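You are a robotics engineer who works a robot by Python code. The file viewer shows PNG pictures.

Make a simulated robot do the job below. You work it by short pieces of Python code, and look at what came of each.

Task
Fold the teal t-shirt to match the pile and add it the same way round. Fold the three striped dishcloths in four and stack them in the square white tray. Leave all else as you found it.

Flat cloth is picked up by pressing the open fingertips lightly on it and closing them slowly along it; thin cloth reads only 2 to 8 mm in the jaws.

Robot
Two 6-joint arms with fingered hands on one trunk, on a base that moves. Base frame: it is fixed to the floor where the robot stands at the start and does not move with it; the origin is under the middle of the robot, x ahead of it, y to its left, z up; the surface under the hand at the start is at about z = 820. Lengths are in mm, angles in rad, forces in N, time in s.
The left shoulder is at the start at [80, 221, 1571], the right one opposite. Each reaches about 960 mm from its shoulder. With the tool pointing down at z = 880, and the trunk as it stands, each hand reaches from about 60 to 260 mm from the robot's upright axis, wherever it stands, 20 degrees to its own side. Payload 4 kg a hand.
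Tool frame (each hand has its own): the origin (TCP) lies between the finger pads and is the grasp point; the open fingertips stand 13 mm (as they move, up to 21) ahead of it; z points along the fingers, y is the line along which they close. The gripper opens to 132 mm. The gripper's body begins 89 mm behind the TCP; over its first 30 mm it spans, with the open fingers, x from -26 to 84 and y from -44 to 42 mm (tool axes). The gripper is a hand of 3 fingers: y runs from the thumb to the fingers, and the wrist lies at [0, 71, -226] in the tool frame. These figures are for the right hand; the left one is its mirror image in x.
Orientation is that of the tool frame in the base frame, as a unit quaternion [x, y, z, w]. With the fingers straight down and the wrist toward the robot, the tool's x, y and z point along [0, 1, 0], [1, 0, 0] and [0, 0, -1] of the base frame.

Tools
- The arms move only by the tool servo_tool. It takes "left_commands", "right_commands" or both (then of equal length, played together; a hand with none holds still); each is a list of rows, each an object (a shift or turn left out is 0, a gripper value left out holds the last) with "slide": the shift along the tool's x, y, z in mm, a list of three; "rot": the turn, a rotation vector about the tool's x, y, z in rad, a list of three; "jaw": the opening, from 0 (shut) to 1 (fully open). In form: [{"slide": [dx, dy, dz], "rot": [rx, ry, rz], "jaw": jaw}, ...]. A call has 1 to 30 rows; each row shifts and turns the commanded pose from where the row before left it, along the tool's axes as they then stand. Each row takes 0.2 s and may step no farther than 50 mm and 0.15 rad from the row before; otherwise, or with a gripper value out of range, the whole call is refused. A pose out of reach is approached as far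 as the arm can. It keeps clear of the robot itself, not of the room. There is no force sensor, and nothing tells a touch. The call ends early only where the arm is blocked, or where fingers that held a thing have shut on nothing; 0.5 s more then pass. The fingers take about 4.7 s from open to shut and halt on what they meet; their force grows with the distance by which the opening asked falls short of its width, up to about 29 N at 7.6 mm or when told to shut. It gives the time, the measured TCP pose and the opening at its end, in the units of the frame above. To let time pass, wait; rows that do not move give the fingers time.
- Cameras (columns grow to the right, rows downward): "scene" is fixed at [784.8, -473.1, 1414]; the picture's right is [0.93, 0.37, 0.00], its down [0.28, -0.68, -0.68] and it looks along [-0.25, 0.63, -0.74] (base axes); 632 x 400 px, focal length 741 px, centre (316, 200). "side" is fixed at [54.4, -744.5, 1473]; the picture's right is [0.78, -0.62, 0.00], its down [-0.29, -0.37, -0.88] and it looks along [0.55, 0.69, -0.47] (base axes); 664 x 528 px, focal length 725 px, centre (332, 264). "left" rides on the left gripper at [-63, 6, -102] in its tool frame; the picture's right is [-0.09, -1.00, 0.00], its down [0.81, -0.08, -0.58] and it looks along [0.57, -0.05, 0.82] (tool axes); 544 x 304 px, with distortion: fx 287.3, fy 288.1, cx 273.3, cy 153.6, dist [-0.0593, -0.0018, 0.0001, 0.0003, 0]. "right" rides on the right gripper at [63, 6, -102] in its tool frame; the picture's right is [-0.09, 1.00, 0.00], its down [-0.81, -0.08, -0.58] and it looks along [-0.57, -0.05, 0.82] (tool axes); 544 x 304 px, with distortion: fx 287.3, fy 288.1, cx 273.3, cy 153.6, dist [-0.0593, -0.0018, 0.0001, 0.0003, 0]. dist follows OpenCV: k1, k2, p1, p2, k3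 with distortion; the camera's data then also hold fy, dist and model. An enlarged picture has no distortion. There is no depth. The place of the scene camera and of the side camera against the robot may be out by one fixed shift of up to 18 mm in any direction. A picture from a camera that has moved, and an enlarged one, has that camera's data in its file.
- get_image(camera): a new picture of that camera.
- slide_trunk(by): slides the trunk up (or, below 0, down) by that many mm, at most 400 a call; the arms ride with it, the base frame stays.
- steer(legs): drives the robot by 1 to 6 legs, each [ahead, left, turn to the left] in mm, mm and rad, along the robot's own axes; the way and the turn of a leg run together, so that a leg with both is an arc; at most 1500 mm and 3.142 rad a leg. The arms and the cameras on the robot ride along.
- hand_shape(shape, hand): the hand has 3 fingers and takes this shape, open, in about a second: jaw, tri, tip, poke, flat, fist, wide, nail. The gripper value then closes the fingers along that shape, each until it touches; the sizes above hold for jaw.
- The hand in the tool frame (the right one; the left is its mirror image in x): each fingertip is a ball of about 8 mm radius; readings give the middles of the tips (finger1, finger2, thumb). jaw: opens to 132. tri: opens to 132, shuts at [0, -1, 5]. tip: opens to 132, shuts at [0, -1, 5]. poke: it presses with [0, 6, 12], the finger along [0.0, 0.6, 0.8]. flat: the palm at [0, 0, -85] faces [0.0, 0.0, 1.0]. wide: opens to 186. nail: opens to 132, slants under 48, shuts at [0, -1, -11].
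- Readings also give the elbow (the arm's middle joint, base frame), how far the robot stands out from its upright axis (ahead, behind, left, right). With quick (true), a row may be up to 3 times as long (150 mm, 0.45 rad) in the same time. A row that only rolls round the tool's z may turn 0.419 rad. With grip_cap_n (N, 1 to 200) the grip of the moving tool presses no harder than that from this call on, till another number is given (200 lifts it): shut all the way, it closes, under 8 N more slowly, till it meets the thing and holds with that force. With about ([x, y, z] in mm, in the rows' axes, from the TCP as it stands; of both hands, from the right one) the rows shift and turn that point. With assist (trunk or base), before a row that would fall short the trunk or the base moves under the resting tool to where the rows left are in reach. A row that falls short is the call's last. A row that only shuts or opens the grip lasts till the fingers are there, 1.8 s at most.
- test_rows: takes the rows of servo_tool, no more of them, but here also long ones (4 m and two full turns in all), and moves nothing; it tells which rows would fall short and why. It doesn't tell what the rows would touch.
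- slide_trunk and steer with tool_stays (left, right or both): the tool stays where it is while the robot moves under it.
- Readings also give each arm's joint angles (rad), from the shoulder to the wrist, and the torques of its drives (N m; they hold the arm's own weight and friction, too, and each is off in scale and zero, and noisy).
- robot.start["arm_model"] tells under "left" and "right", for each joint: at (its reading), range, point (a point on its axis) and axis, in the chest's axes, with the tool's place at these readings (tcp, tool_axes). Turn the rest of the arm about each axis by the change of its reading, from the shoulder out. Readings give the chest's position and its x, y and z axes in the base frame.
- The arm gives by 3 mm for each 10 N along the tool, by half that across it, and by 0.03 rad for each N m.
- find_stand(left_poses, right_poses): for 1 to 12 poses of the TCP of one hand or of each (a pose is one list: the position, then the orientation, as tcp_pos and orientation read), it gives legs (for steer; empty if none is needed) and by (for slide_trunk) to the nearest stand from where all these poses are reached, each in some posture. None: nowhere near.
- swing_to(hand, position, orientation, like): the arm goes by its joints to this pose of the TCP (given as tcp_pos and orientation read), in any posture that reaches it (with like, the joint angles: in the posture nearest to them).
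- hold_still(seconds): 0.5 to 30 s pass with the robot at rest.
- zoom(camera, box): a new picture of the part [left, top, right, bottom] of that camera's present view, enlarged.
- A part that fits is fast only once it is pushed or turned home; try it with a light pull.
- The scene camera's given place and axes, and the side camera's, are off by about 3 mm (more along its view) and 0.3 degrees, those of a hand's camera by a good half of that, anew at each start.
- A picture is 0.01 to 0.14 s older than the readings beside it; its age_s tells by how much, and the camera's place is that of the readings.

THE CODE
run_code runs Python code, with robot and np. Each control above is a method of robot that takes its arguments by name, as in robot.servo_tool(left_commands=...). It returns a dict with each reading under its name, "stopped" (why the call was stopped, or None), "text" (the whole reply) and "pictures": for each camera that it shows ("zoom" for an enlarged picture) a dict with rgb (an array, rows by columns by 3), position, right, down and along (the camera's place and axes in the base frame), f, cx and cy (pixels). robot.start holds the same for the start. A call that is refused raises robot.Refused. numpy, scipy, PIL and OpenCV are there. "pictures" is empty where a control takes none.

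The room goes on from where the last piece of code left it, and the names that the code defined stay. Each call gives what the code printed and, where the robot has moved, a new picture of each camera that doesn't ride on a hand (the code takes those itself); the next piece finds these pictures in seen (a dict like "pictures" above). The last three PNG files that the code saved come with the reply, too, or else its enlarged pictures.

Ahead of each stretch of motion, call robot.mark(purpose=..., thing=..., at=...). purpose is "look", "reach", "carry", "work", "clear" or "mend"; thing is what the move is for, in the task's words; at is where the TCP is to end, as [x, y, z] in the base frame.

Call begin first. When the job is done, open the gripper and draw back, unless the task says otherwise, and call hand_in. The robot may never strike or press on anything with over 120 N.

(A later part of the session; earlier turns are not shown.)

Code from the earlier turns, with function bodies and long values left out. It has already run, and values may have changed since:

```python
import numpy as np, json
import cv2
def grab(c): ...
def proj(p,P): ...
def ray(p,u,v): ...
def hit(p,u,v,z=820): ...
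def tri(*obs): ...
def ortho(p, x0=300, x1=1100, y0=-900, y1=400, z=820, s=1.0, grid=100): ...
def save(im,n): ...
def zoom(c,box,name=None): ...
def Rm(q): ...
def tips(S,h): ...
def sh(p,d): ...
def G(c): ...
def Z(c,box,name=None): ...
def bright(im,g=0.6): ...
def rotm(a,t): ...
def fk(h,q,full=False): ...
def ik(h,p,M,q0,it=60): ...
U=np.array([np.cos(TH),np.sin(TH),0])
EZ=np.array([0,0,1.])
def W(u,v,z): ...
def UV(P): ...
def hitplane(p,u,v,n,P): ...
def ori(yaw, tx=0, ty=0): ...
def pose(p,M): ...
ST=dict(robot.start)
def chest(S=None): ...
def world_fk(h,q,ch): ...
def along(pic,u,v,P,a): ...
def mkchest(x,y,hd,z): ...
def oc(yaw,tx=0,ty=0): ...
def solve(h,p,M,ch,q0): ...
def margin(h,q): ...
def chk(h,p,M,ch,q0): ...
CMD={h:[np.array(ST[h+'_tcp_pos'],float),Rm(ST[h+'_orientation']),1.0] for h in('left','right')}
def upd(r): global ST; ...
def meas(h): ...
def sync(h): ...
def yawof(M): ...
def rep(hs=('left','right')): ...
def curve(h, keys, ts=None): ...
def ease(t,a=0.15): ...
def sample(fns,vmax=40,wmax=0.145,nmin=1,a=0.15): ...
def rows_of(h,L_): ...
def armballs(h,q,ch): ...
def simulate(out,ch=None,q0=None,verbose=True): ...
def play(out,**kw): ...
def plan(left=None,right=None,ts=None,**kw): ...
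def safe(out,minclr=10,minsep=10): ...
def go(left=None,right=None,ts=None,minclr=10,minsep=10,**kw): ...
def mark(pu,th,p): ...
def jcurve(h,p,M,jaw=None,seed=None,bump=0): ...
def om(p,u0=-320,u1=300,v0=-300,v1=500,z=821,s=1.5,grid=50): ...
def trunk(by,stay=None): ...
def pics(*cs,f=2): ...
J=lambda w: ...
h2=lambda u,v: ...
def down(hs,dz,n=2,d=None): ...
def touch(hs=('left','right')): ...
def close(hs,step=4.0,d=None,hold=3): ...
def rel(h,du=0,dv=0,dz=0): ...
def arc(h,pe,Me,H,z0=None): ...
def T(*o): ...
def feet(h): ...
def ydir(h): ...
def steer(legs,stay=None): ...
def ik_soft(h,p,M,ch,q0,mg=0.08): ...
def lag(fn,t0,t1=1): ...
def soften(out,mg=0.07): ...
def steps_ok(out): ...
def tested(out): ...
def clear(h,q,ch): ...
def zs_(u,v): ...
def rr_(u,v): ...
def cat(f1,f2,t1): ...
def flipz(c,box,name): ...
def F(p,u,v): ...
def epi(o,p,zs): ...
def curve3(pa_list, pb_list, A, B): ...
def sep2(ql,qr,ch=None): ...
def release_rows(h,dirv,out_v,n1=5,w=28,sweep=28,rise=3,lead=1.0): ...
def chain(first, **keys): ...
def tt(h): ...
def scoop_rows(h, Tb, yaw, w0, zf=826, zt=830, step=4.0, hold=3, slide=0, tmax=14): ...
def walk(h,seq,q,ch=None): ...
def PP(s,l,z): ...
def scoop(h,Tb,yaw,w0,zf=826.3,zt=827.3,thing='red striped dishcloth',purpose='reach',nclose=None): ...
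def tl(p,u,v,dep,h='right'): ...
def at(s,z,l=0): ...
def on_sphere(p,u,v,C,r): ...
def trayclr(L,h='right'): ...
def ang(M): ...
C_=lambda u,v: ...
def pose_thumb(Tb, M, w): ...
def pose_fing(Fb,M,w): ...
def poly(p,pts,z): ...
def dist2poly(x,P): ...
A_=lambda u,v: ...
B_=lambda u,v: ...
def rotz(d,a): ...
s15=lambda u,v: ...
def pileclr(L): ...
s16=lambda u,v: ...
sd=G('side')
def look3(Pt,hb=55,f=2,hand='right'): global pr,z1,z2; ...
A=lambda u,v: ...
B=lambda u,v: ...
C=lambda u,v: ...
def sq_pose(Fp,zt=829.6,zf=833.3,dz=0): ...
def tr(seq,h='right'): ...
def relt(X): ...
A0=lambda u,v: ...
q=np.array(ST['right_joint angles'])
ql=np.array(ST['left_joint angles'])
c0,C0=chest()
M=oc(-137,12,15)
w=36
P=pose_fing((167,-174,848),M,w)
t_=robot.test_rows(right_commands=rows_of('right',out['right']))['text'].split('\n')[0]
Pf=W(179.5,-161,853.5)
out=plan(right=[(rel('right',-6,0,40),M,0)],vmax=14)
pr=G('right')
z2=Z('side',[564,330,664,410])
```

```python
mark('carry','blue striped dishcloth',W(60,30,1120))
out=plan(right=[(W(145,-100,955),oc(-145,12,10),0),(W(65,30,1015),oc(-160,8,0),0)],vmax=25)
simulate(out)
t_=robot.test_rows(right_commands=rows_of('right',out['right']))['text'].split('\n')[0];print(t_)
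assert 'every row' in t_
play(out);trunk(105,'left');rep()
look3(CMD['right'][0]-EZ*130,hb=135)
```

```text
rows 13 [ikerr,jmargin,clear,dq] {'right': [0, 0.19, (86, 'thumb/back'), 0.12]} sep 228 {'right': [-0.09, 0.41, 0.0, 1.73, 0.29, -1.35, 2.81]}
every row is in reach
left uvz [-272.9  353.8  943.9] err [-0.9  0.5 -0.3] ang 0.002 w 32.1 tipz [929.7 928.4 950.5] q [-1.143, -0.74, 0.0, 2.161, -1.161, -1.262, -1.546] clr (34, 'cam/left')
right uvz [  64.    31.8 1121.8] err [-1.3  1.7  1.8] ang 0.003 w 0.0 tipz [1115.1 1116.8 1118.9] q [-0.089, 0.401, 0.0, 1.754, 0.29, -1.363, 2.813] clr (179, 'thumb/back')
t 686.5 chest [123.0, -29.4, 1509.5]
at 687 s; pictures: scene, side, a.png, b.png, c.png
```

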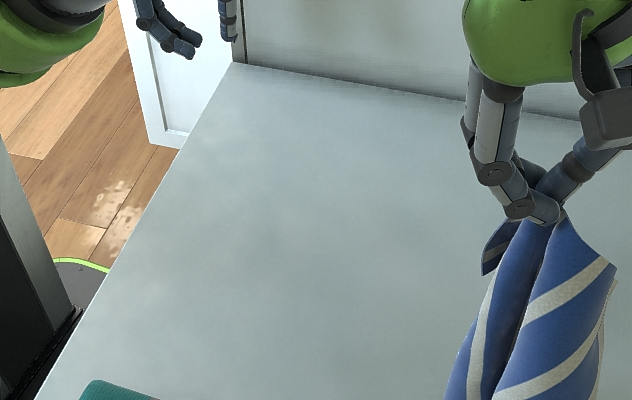

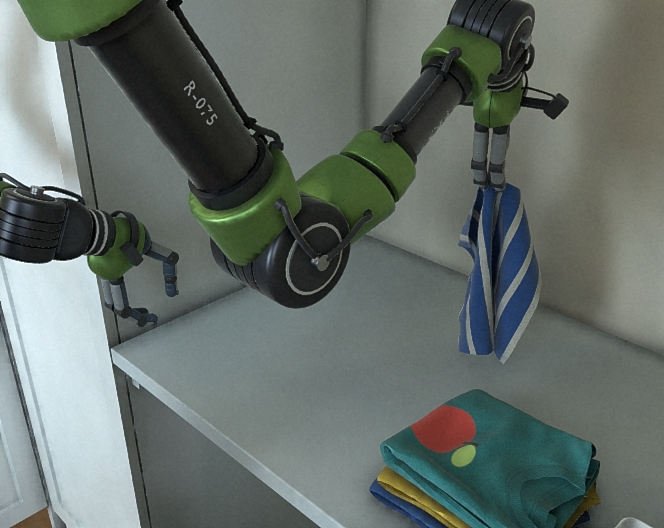

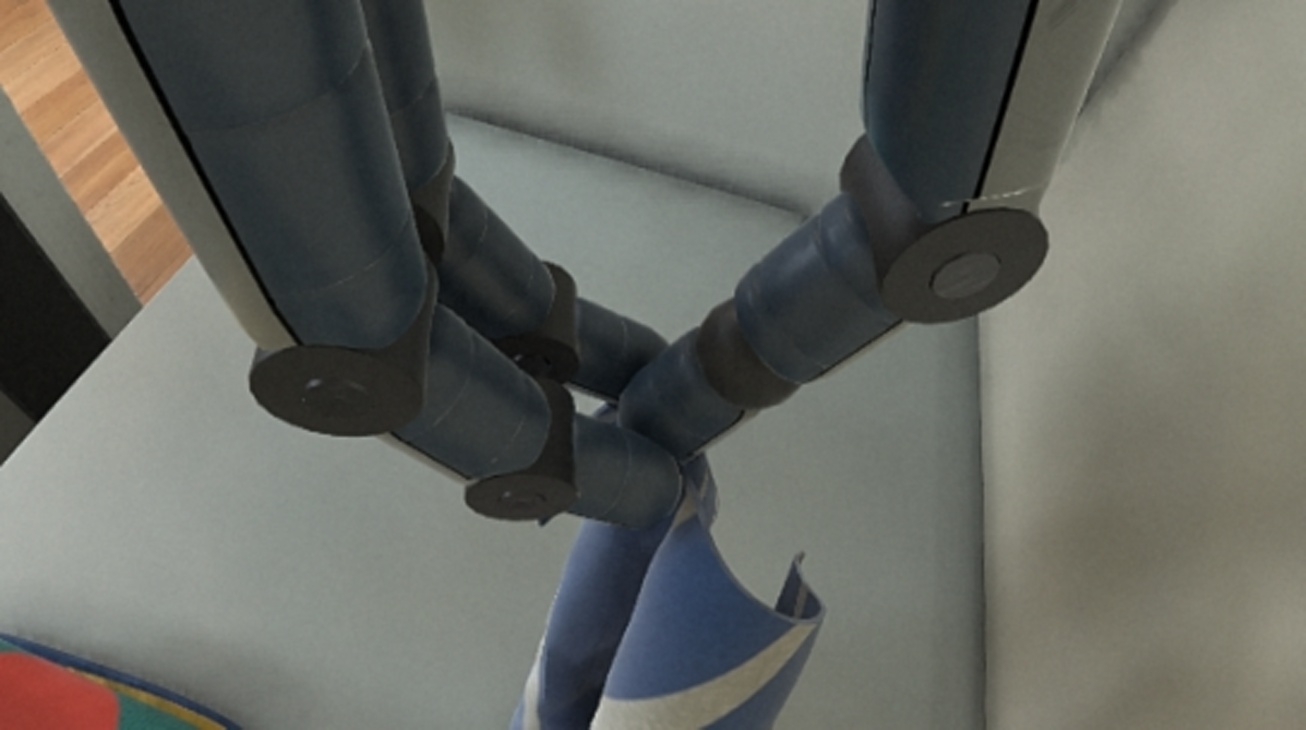

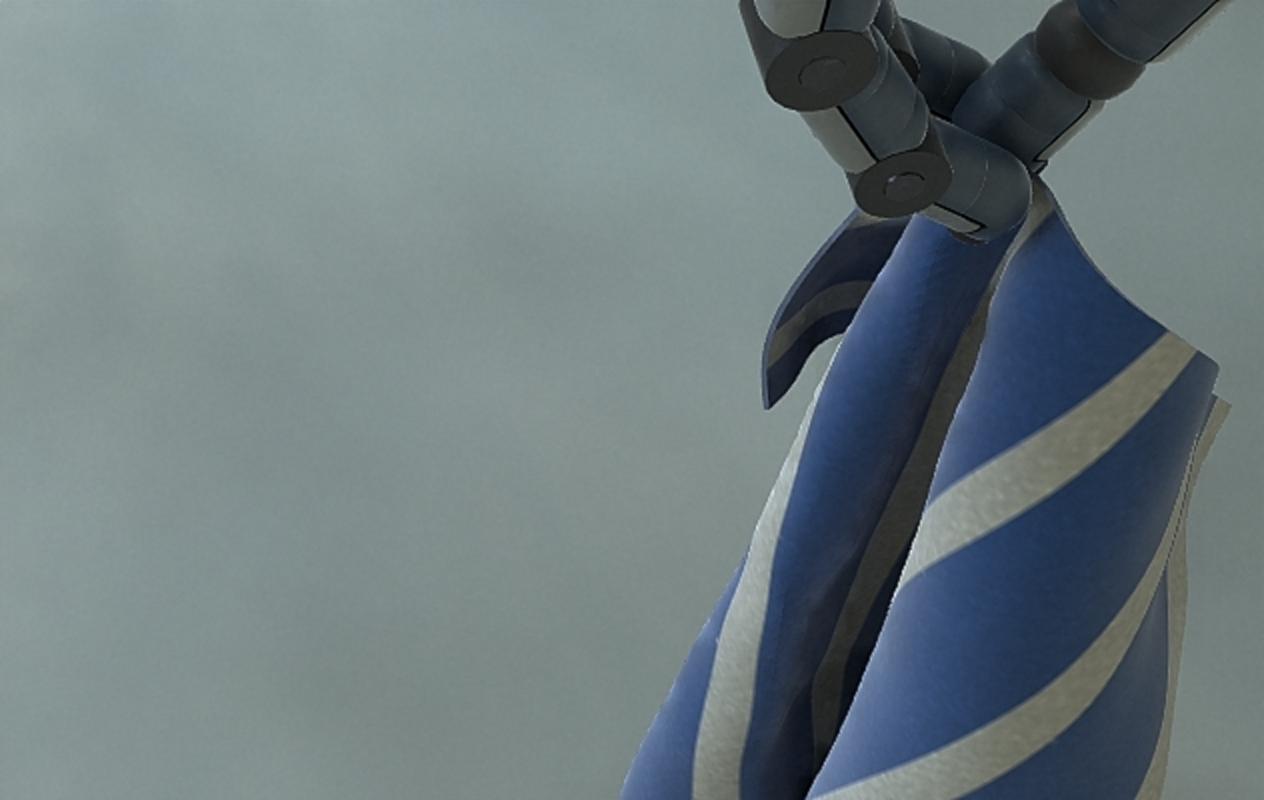

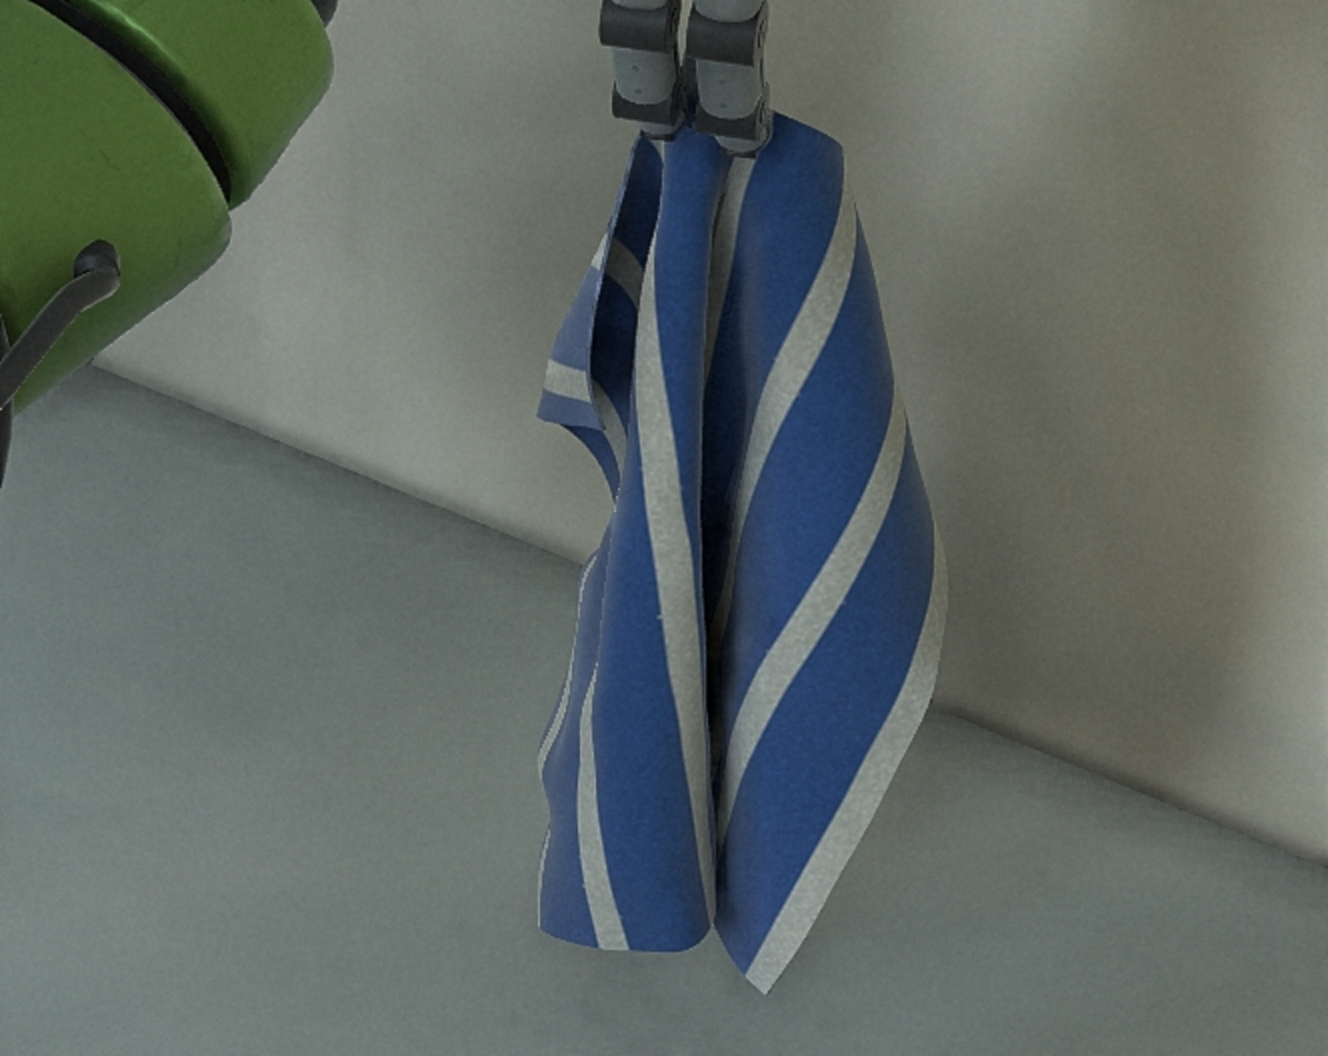

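```python
c=proj(sd,W(50,70,1040));z2=Z('side',[int(c[0])-45,int(c[1])-45,int(c[0])+45,int(c[1])+27]);save(cv2.resize(z2['rgb'],None,fx=2,fy=2,interpolation=cv2.INTER_CUBIC),'c.png')
z1=Z('scene',[450,200,570,290]);save(cv2.resize(z1['rgb'],None,fx=2,fy=2,interpolation=cv2.INTER_CUBIC),'b.png')
pl=G('left');save(cv2.resize(pl['rgb'],None,fx=2.4,fy=2.4,interpolation=cv2.INTER_CUBIC),'a.png')
```

```text
at 692 s; pictures: c.png, b.png, a.png
```

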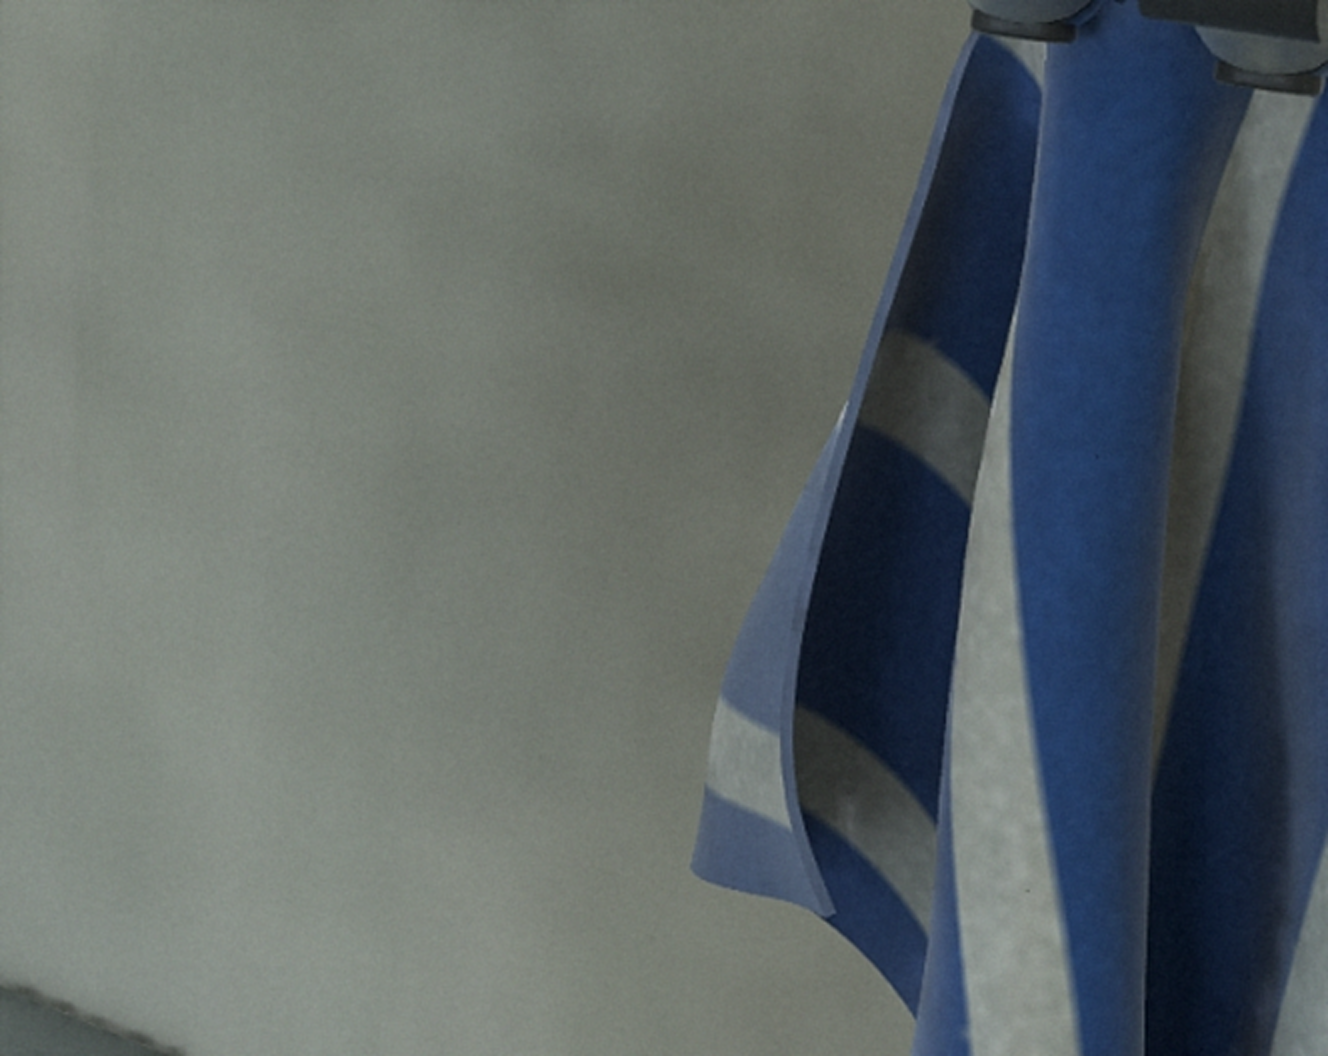

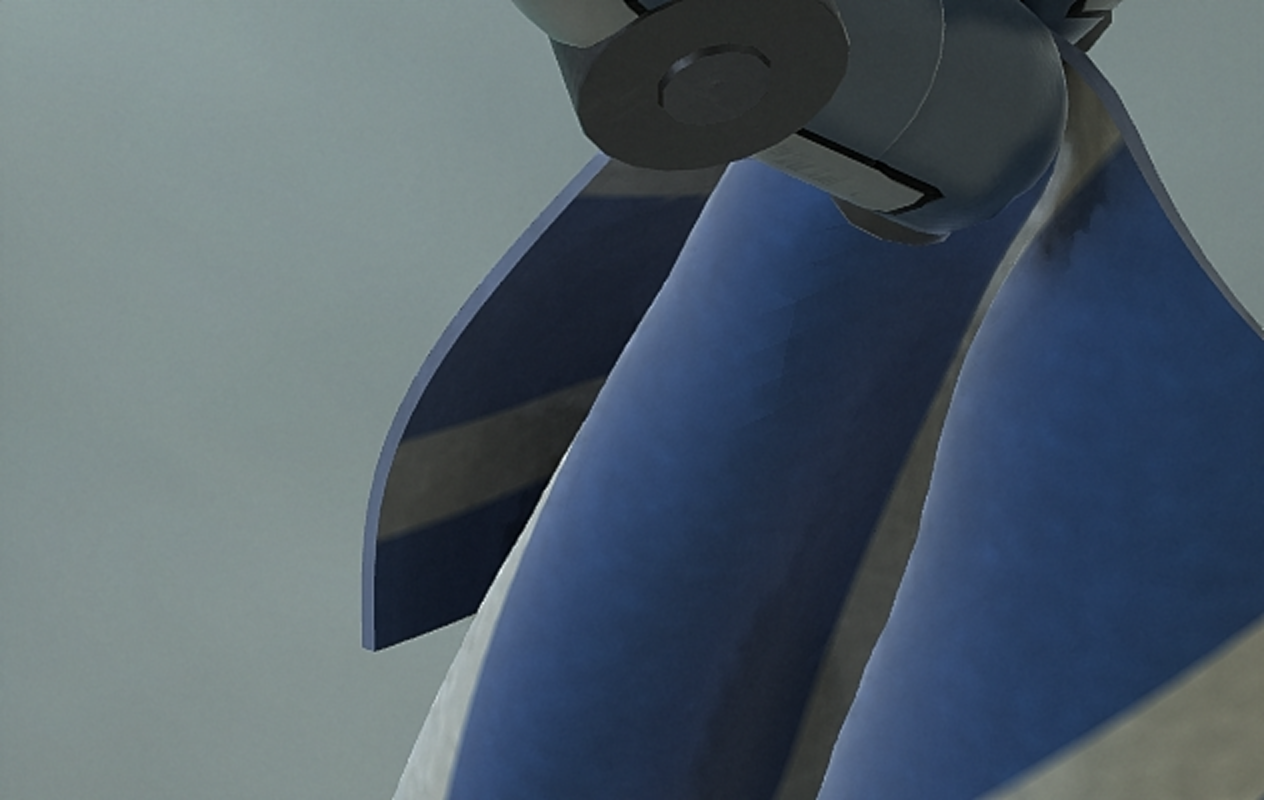

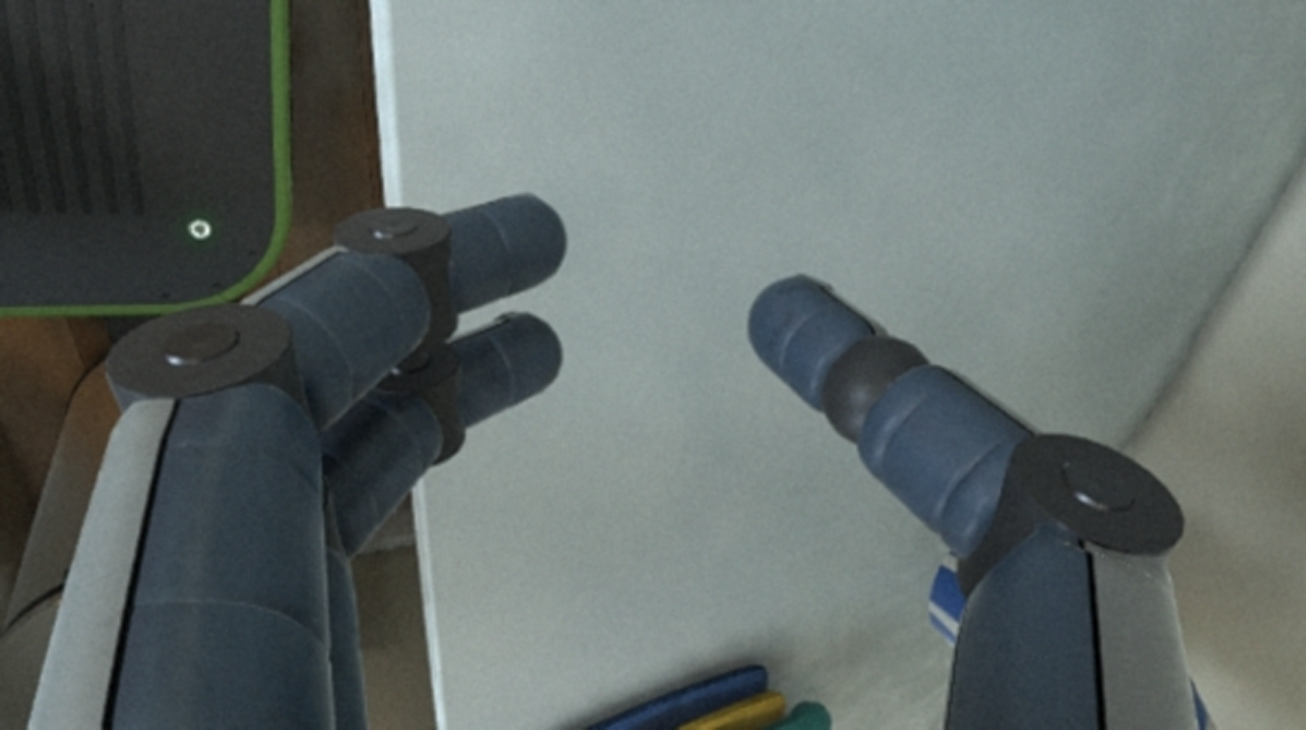

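```python
pR=UV(meas('right')[0])
for n,b,c in[('corner',(370,650),(828,912)),('b7 low',(376,540),(797,820)),('b7 up',(393,443),(788,720)),('b6 low',(572,197),(853,425))]:
    X,e=T(B(*b),C(*c));print(n,X,e,'rel',(X-pR).round())
print('bottom edge',curve3([(420,633),(475,614)],[(828,912),(780,898),(735,890),(695,872)],B,C))
print('b7 lower',curve3([(430,523),(480,505),(530,485)],[(797,812),(850,835),(890,880),(925,935)],B,C))
print('b7 lower out',curve3([(430,523),(480,505),(530,485)],[(790,828),(750,808),(708,790)],B,C))
print('b7 upper',curve3([(450,427),(520,403),(600,378)],[(795,703),(850,722),(900,772),(935,825)],B,C))
print('b7 upper out',curve3([(450,427),(520,403),(600,378)],[(780,737),(745,715),(722,695)],B,C))
```

```text
corner [  47.    46.3 1021.7] [1.7, 1.7] rel [ -17.   14. -100.]
b7 low [  45.6   49.7 1030.7] [1.9, 1.9] rel [-18.  18. -91.]
b7 up [  45.1   51.3 1040.7] [2.2, 2.2] rel [-19.  19. -81.]
b6 low [  52.9   52.6 1068.7] [1.8, 1.8] rel [-11.  21. -53.]
bottom edge [([51.0, 49.0, 1020.0], 2.0), ([55.0, 53.0, 1018.0], 0.2)]
b7 lower [([50.0, 50.0, 1030.0], 0.0), ([53.0, 55.0, 1028.0], 0.0), ([57.0, 59.0, 1026.0], 0.6)]
b7 lower out [([50.0, 54.0, 1028.0], 2.2), ([53.0, 57.0, 1026.0], 0.4), ([57.0, 61.0, 1024.0], 0.0)]
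b7 upper [([49.0, 50.0, 1042.0], 0.0), ([54.0, 56.0, 1039.0], 0.0), ([60.0, 62.0, 1036.0], 0.8)]
b7 upper out [([49.0, 56.0, 1037.0], 2.2), ([54.0, 60.0, 1035.0], 0.0), ([60.0, 66.0, 1032.0], 0.0)]
at 692 s; pictures: none, as the robot has not moved
```

```python
z1=Z('scene',[540,230,632,330]);save(cv2.resize(z1['rgb'],None,fx=2,fy=2,interpolation=cv2.INTER_CUBIC),'b.png')
za=Z('right',[170,0,290,100]);save(cv2.resize(za['rgb'][::-1,::-1],None,fx=2,fy=2,interpolation=cv2.INTER_CUBIC),'a.png')
zl=Z('left',[370,204,544,304]);save(cv2.resize(zl['rgb'],None,fx=2,fy=2,interpolation=cv2.INTER_CUBIC),'c.png')
print(za['rgb'].shape)
```

```text
(307, 544, 3)
at 696 s; pictures: b.png, a.png, c.png
```

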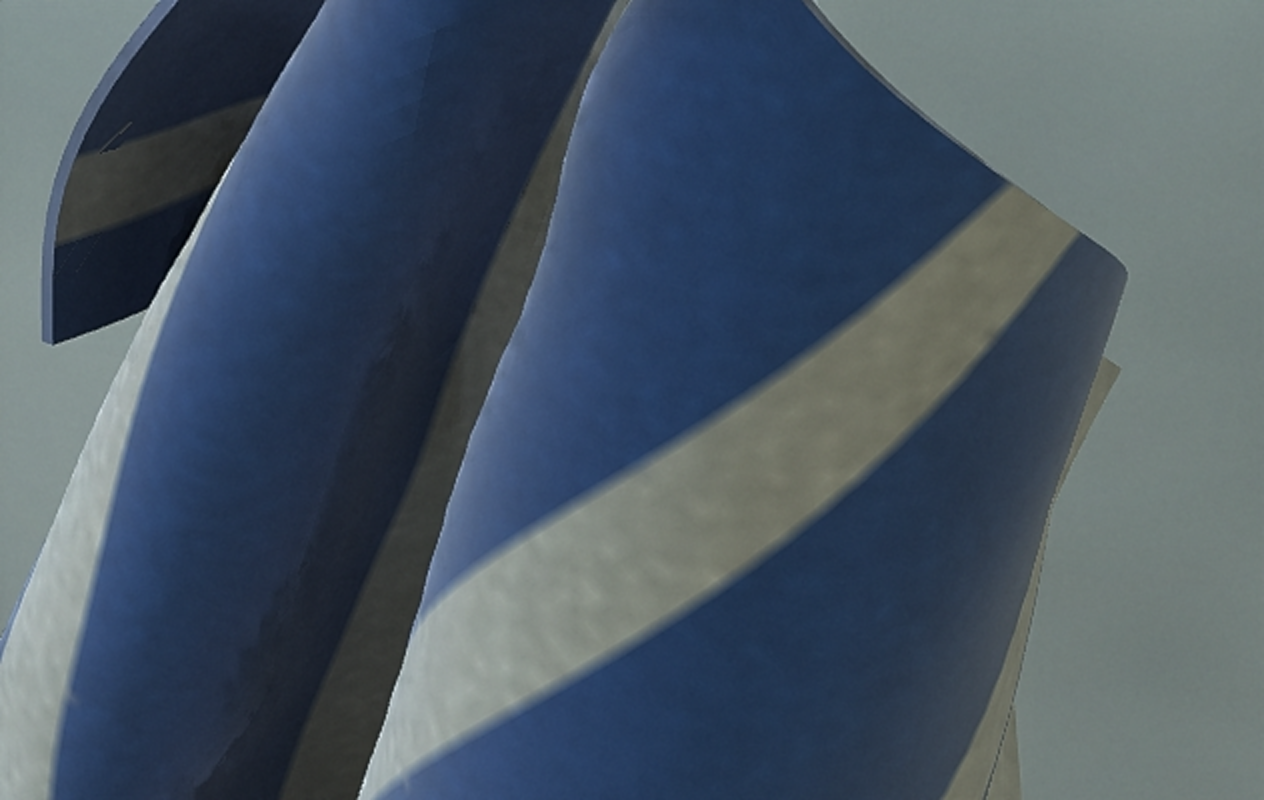

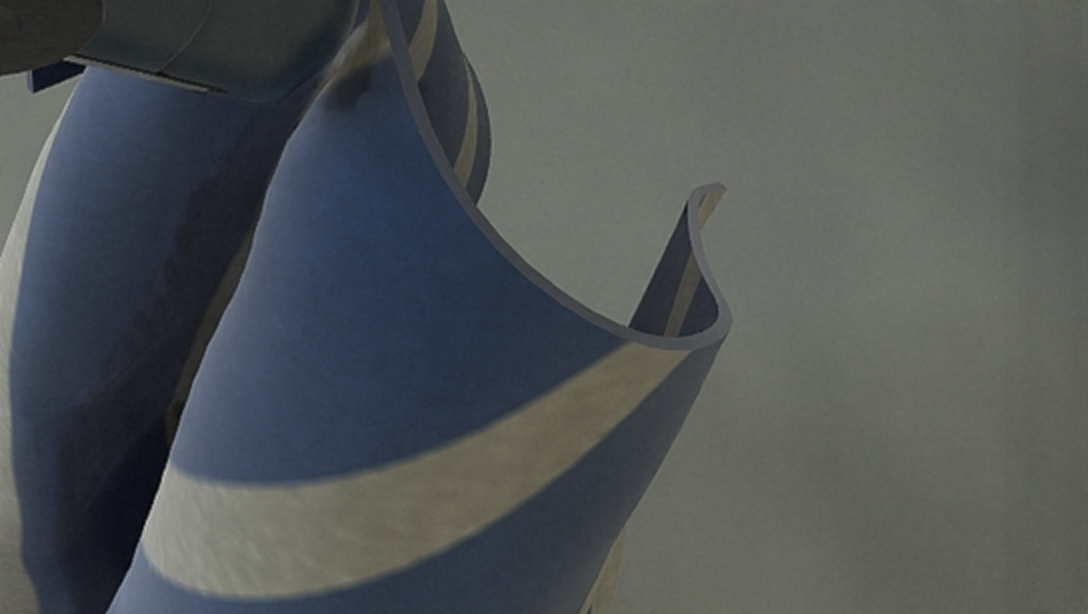

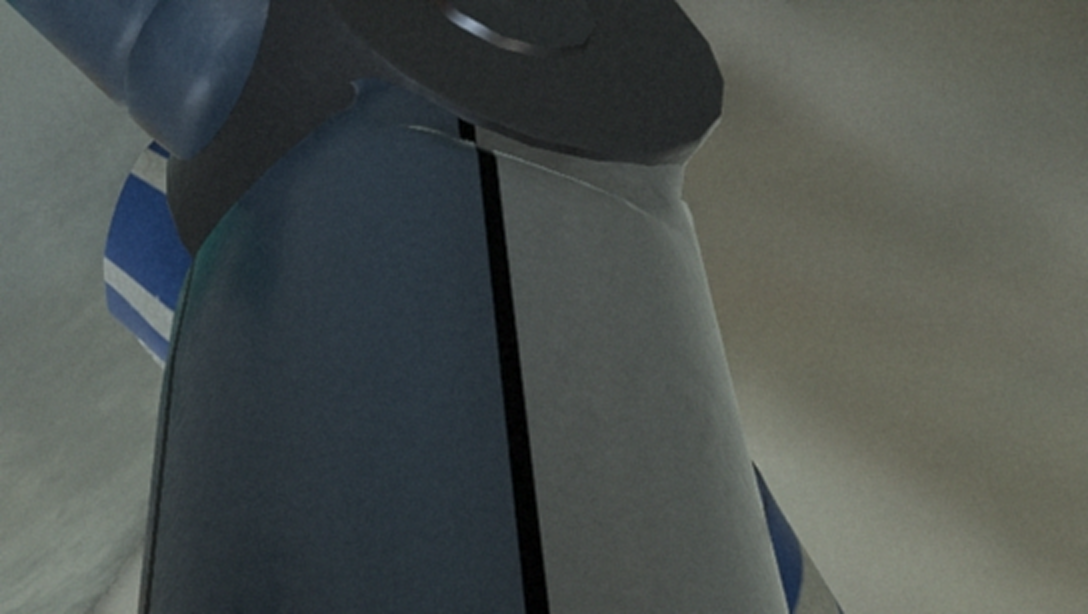

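```python
Aa=lambda u,v:F(za,u,v)
Wc,e=T(Aa(724,186),B(1119,368));print('W',Wc,e,(Wc-pR).round(),np.linalg.norm(Wc-pR))
for a,b in[((630,340),(1010,180)),((692,350),(1082,232)),((730,322),(1127,272))]:
    X,e=T(Aa(*a),B(*b));print(X,e,(X-pR).round())
for r_ in(105,115,125): print(r_,[(x-pR).round() for x in on_sphere(*Aa(724,186),W(*pR),r_)])
```

```text
W [ 128.3   54.7 1032.7] [1.9, 1.9] [ 64.  23. -89.] 112.23952066896929
[ 100.3    7.8 1105.1] [1.9, 1.9] [ 36. -24. -17.]
[ 107.2   11.5 1097. ] [2.0, 2.0] [ 43. -20. -25.]
[ 113.7   19.  1085.1] [2.0, 2.0] [ 50. -13. -37.]
105 [array([  7., -59.,  87.]), array([ 61.,  20., -83.])]
115 [array([  4., -63.,  96.]), array([ 64.,  24., -93.])]
125 [array([  2., -68., 105.]), array([  66.,   28., -102.])]
at 696 s; pictures: none, as the robot has not moved
```

```python
Ml=oc(-155,0,55);Wp=W(84,90,1008)
Pl=Wp-Ml[:,2]*75
print(UV(Pl))
mark('reach','blue striped dishcloth',Wp)
out=plan(left=[(W(-200,280,1025),oc(-176,16,6),J(44)),(W(-80,215,1045),oc(-168,6,30),J(44)),(Pl,Ml,J(44))],
         right=[(W(63,29,1122),oc(-143,6,0),0),(W(61,26,1120),oc(-118,4,0),0),(W(60,25,1100),oc(-110,3,0),0)],ts=[0.33,0.68,1],vmax=26)
ok=safe(out)
t_=robot.test_rows(left_commands=rows_of('left',out['left']),right_commands=rows_of('right',out['right']))['text'].split('\n')[0];print(t_,ok)
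if ok and 'every row' in t_:
    play(out);rep()
    look3(Wp+EZ*20,hb=80,hand='left')
```

```text
[  58.   145.7 1051. ]
rows 23 [ikerr,jmargin,clear,dq] {'left': [0, 0.24, (35, 'cam/left'), 0.1], 'right': [0, 0.2, (135, 'wrist/camera'), 0.06]} sep 86 {'left': [-0.29, 0.11, 0.0, 1.69, -0.11, -0.68, -1.87], 'right': [-0.0, 0.56, 0.0, 1.44, 0.74, -1.74, 2.03]}
every row is in reach True
left uvz [  56.5  145.5 1051.8] err [-1.5 -0.4  0.8] ang 0.005 w 43.4 tipz [1039.6 1059.2 1048.9] q [-0.295, 0.093, 0.0, 1.716, -0.113, -0.696, -1.873] clr (39, 'elbow/left')
right uvz [  58.5   26.2 1102.2] err [-1.6  1.   2.2] ang 0.004 w 0.0 tipz [1095.7 1097.4 1098.8] q [-0.007, 0.546, 0.0, 1.482, 0.738, -1.749, 2.049] clr (142, 'wrist/camera')
t 702.0 chest [125.0, -30.5, 1509.5]
at 703 s; pictures: scene, side, a.png, b.png, c.png
```

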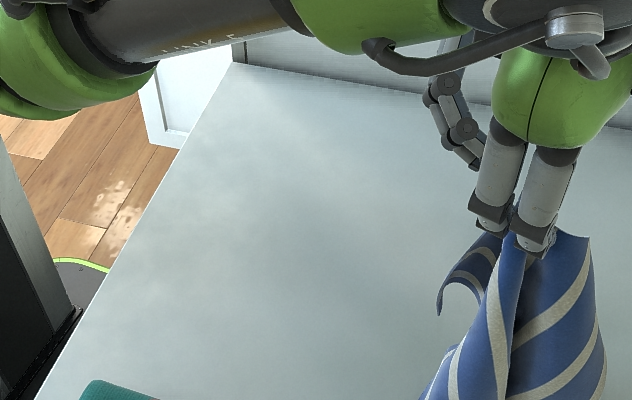

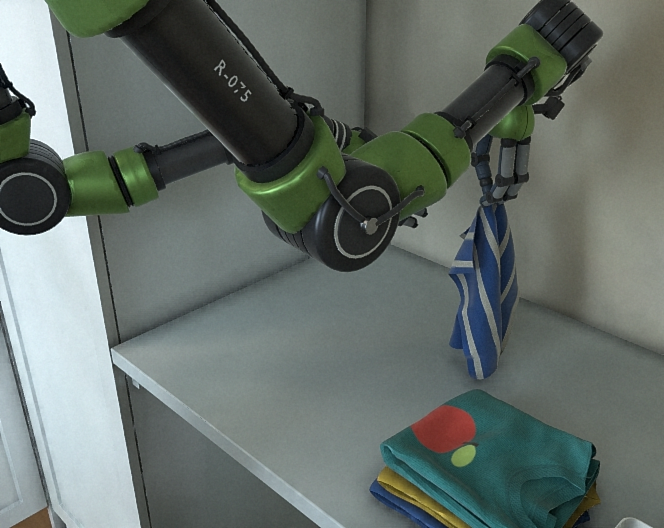

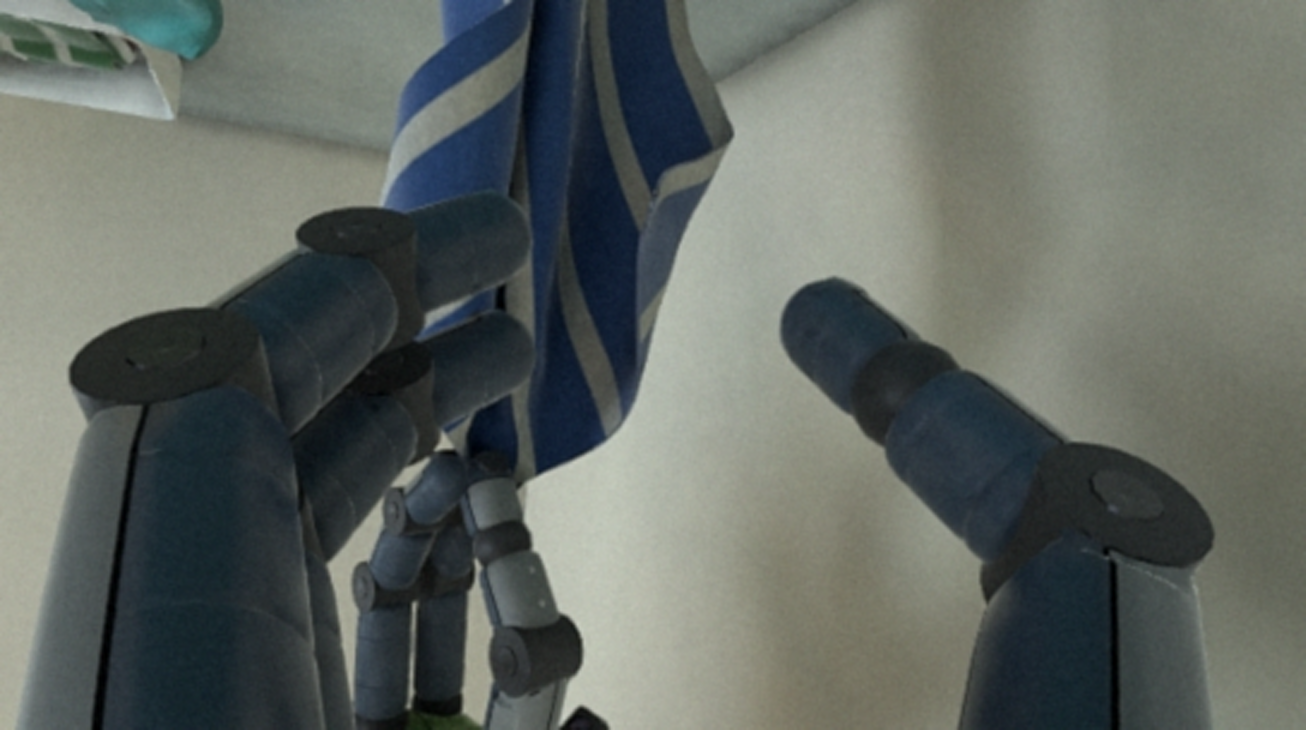

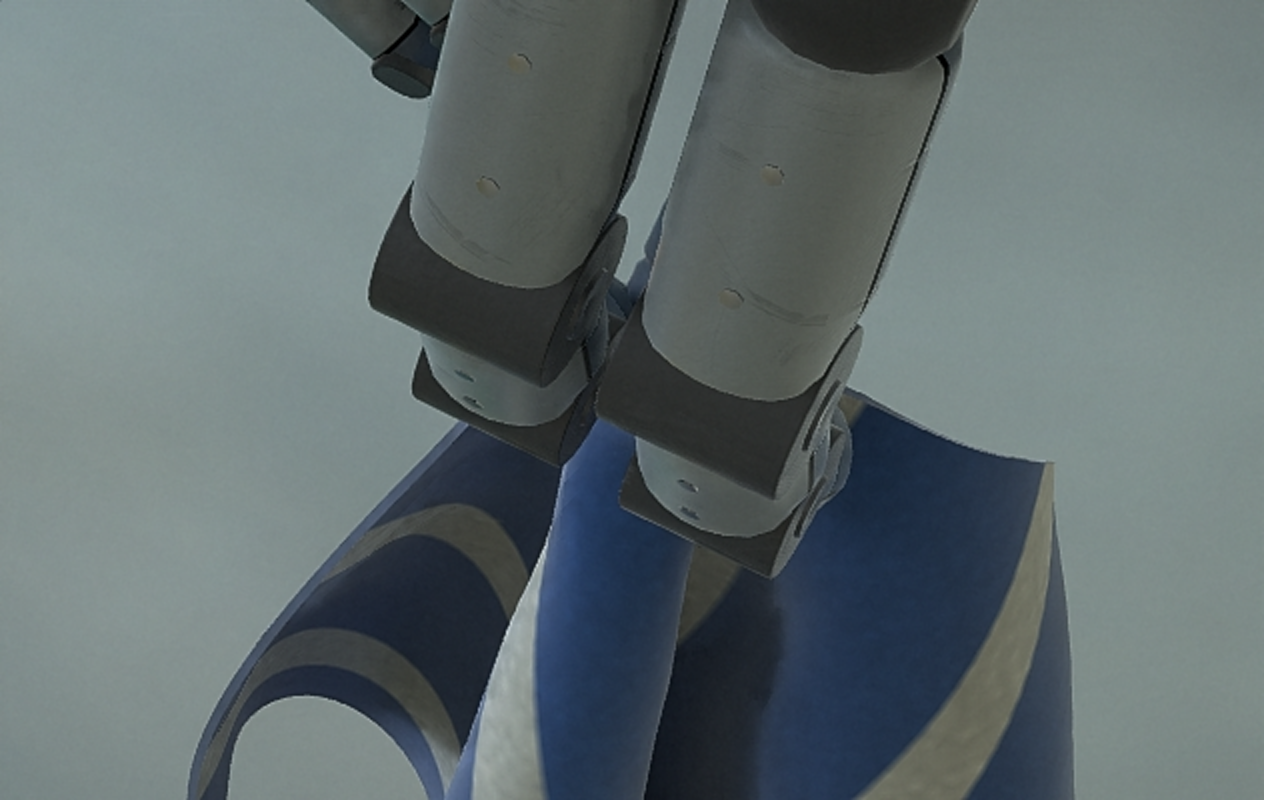

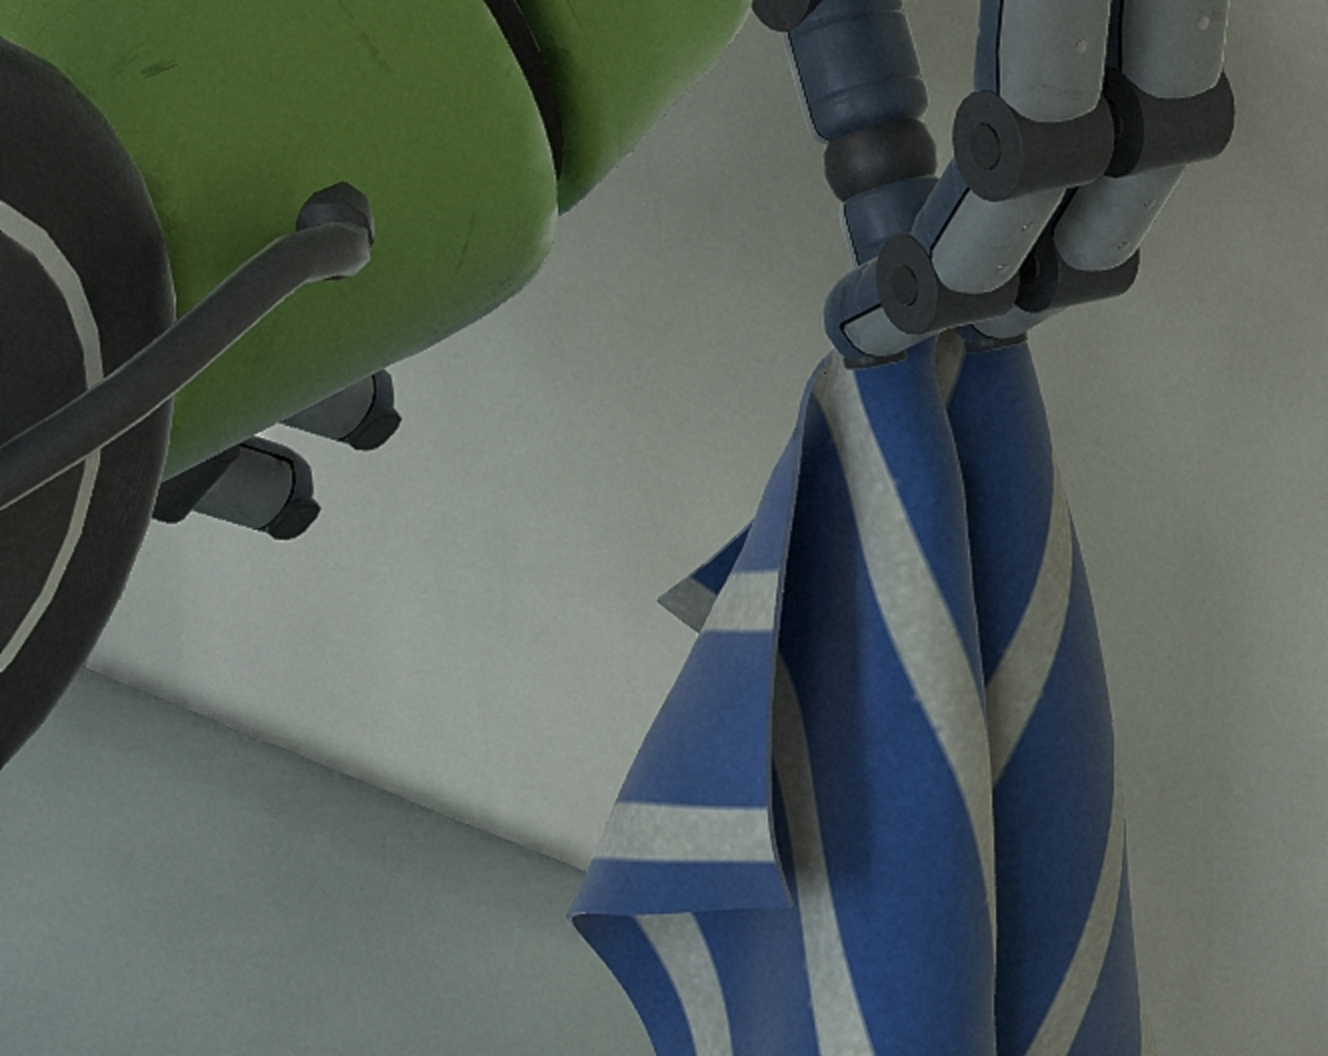

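```python
pl=pr
zl=Z('left',[230,20,350,150]);save(cv2.resize(zl['rgb'],None,fx=2.4,fy=2.4,interpolation=cv2.INTER_CUBIC),'a.png')
prr=G('right');save(cv2.resize(prr['rgb'][::-1,::-1],None,fx=2.4,fy=2.4,interpolation=cv2.INTER_CUBIC),'b.png')
c=proj(sd,Wp);z2=Z('side',[int(c[0])-30,int(c[1])-24,int(c[0])+30,int(c[1])+24]);save(cv2.resize(z2['rgb'],None,fx=2,fy=2,interpolation=cv2.INTER_CUBIC),'c.png')
```

```text
at 707 s; pictures: a.png, b.png, c.png
```

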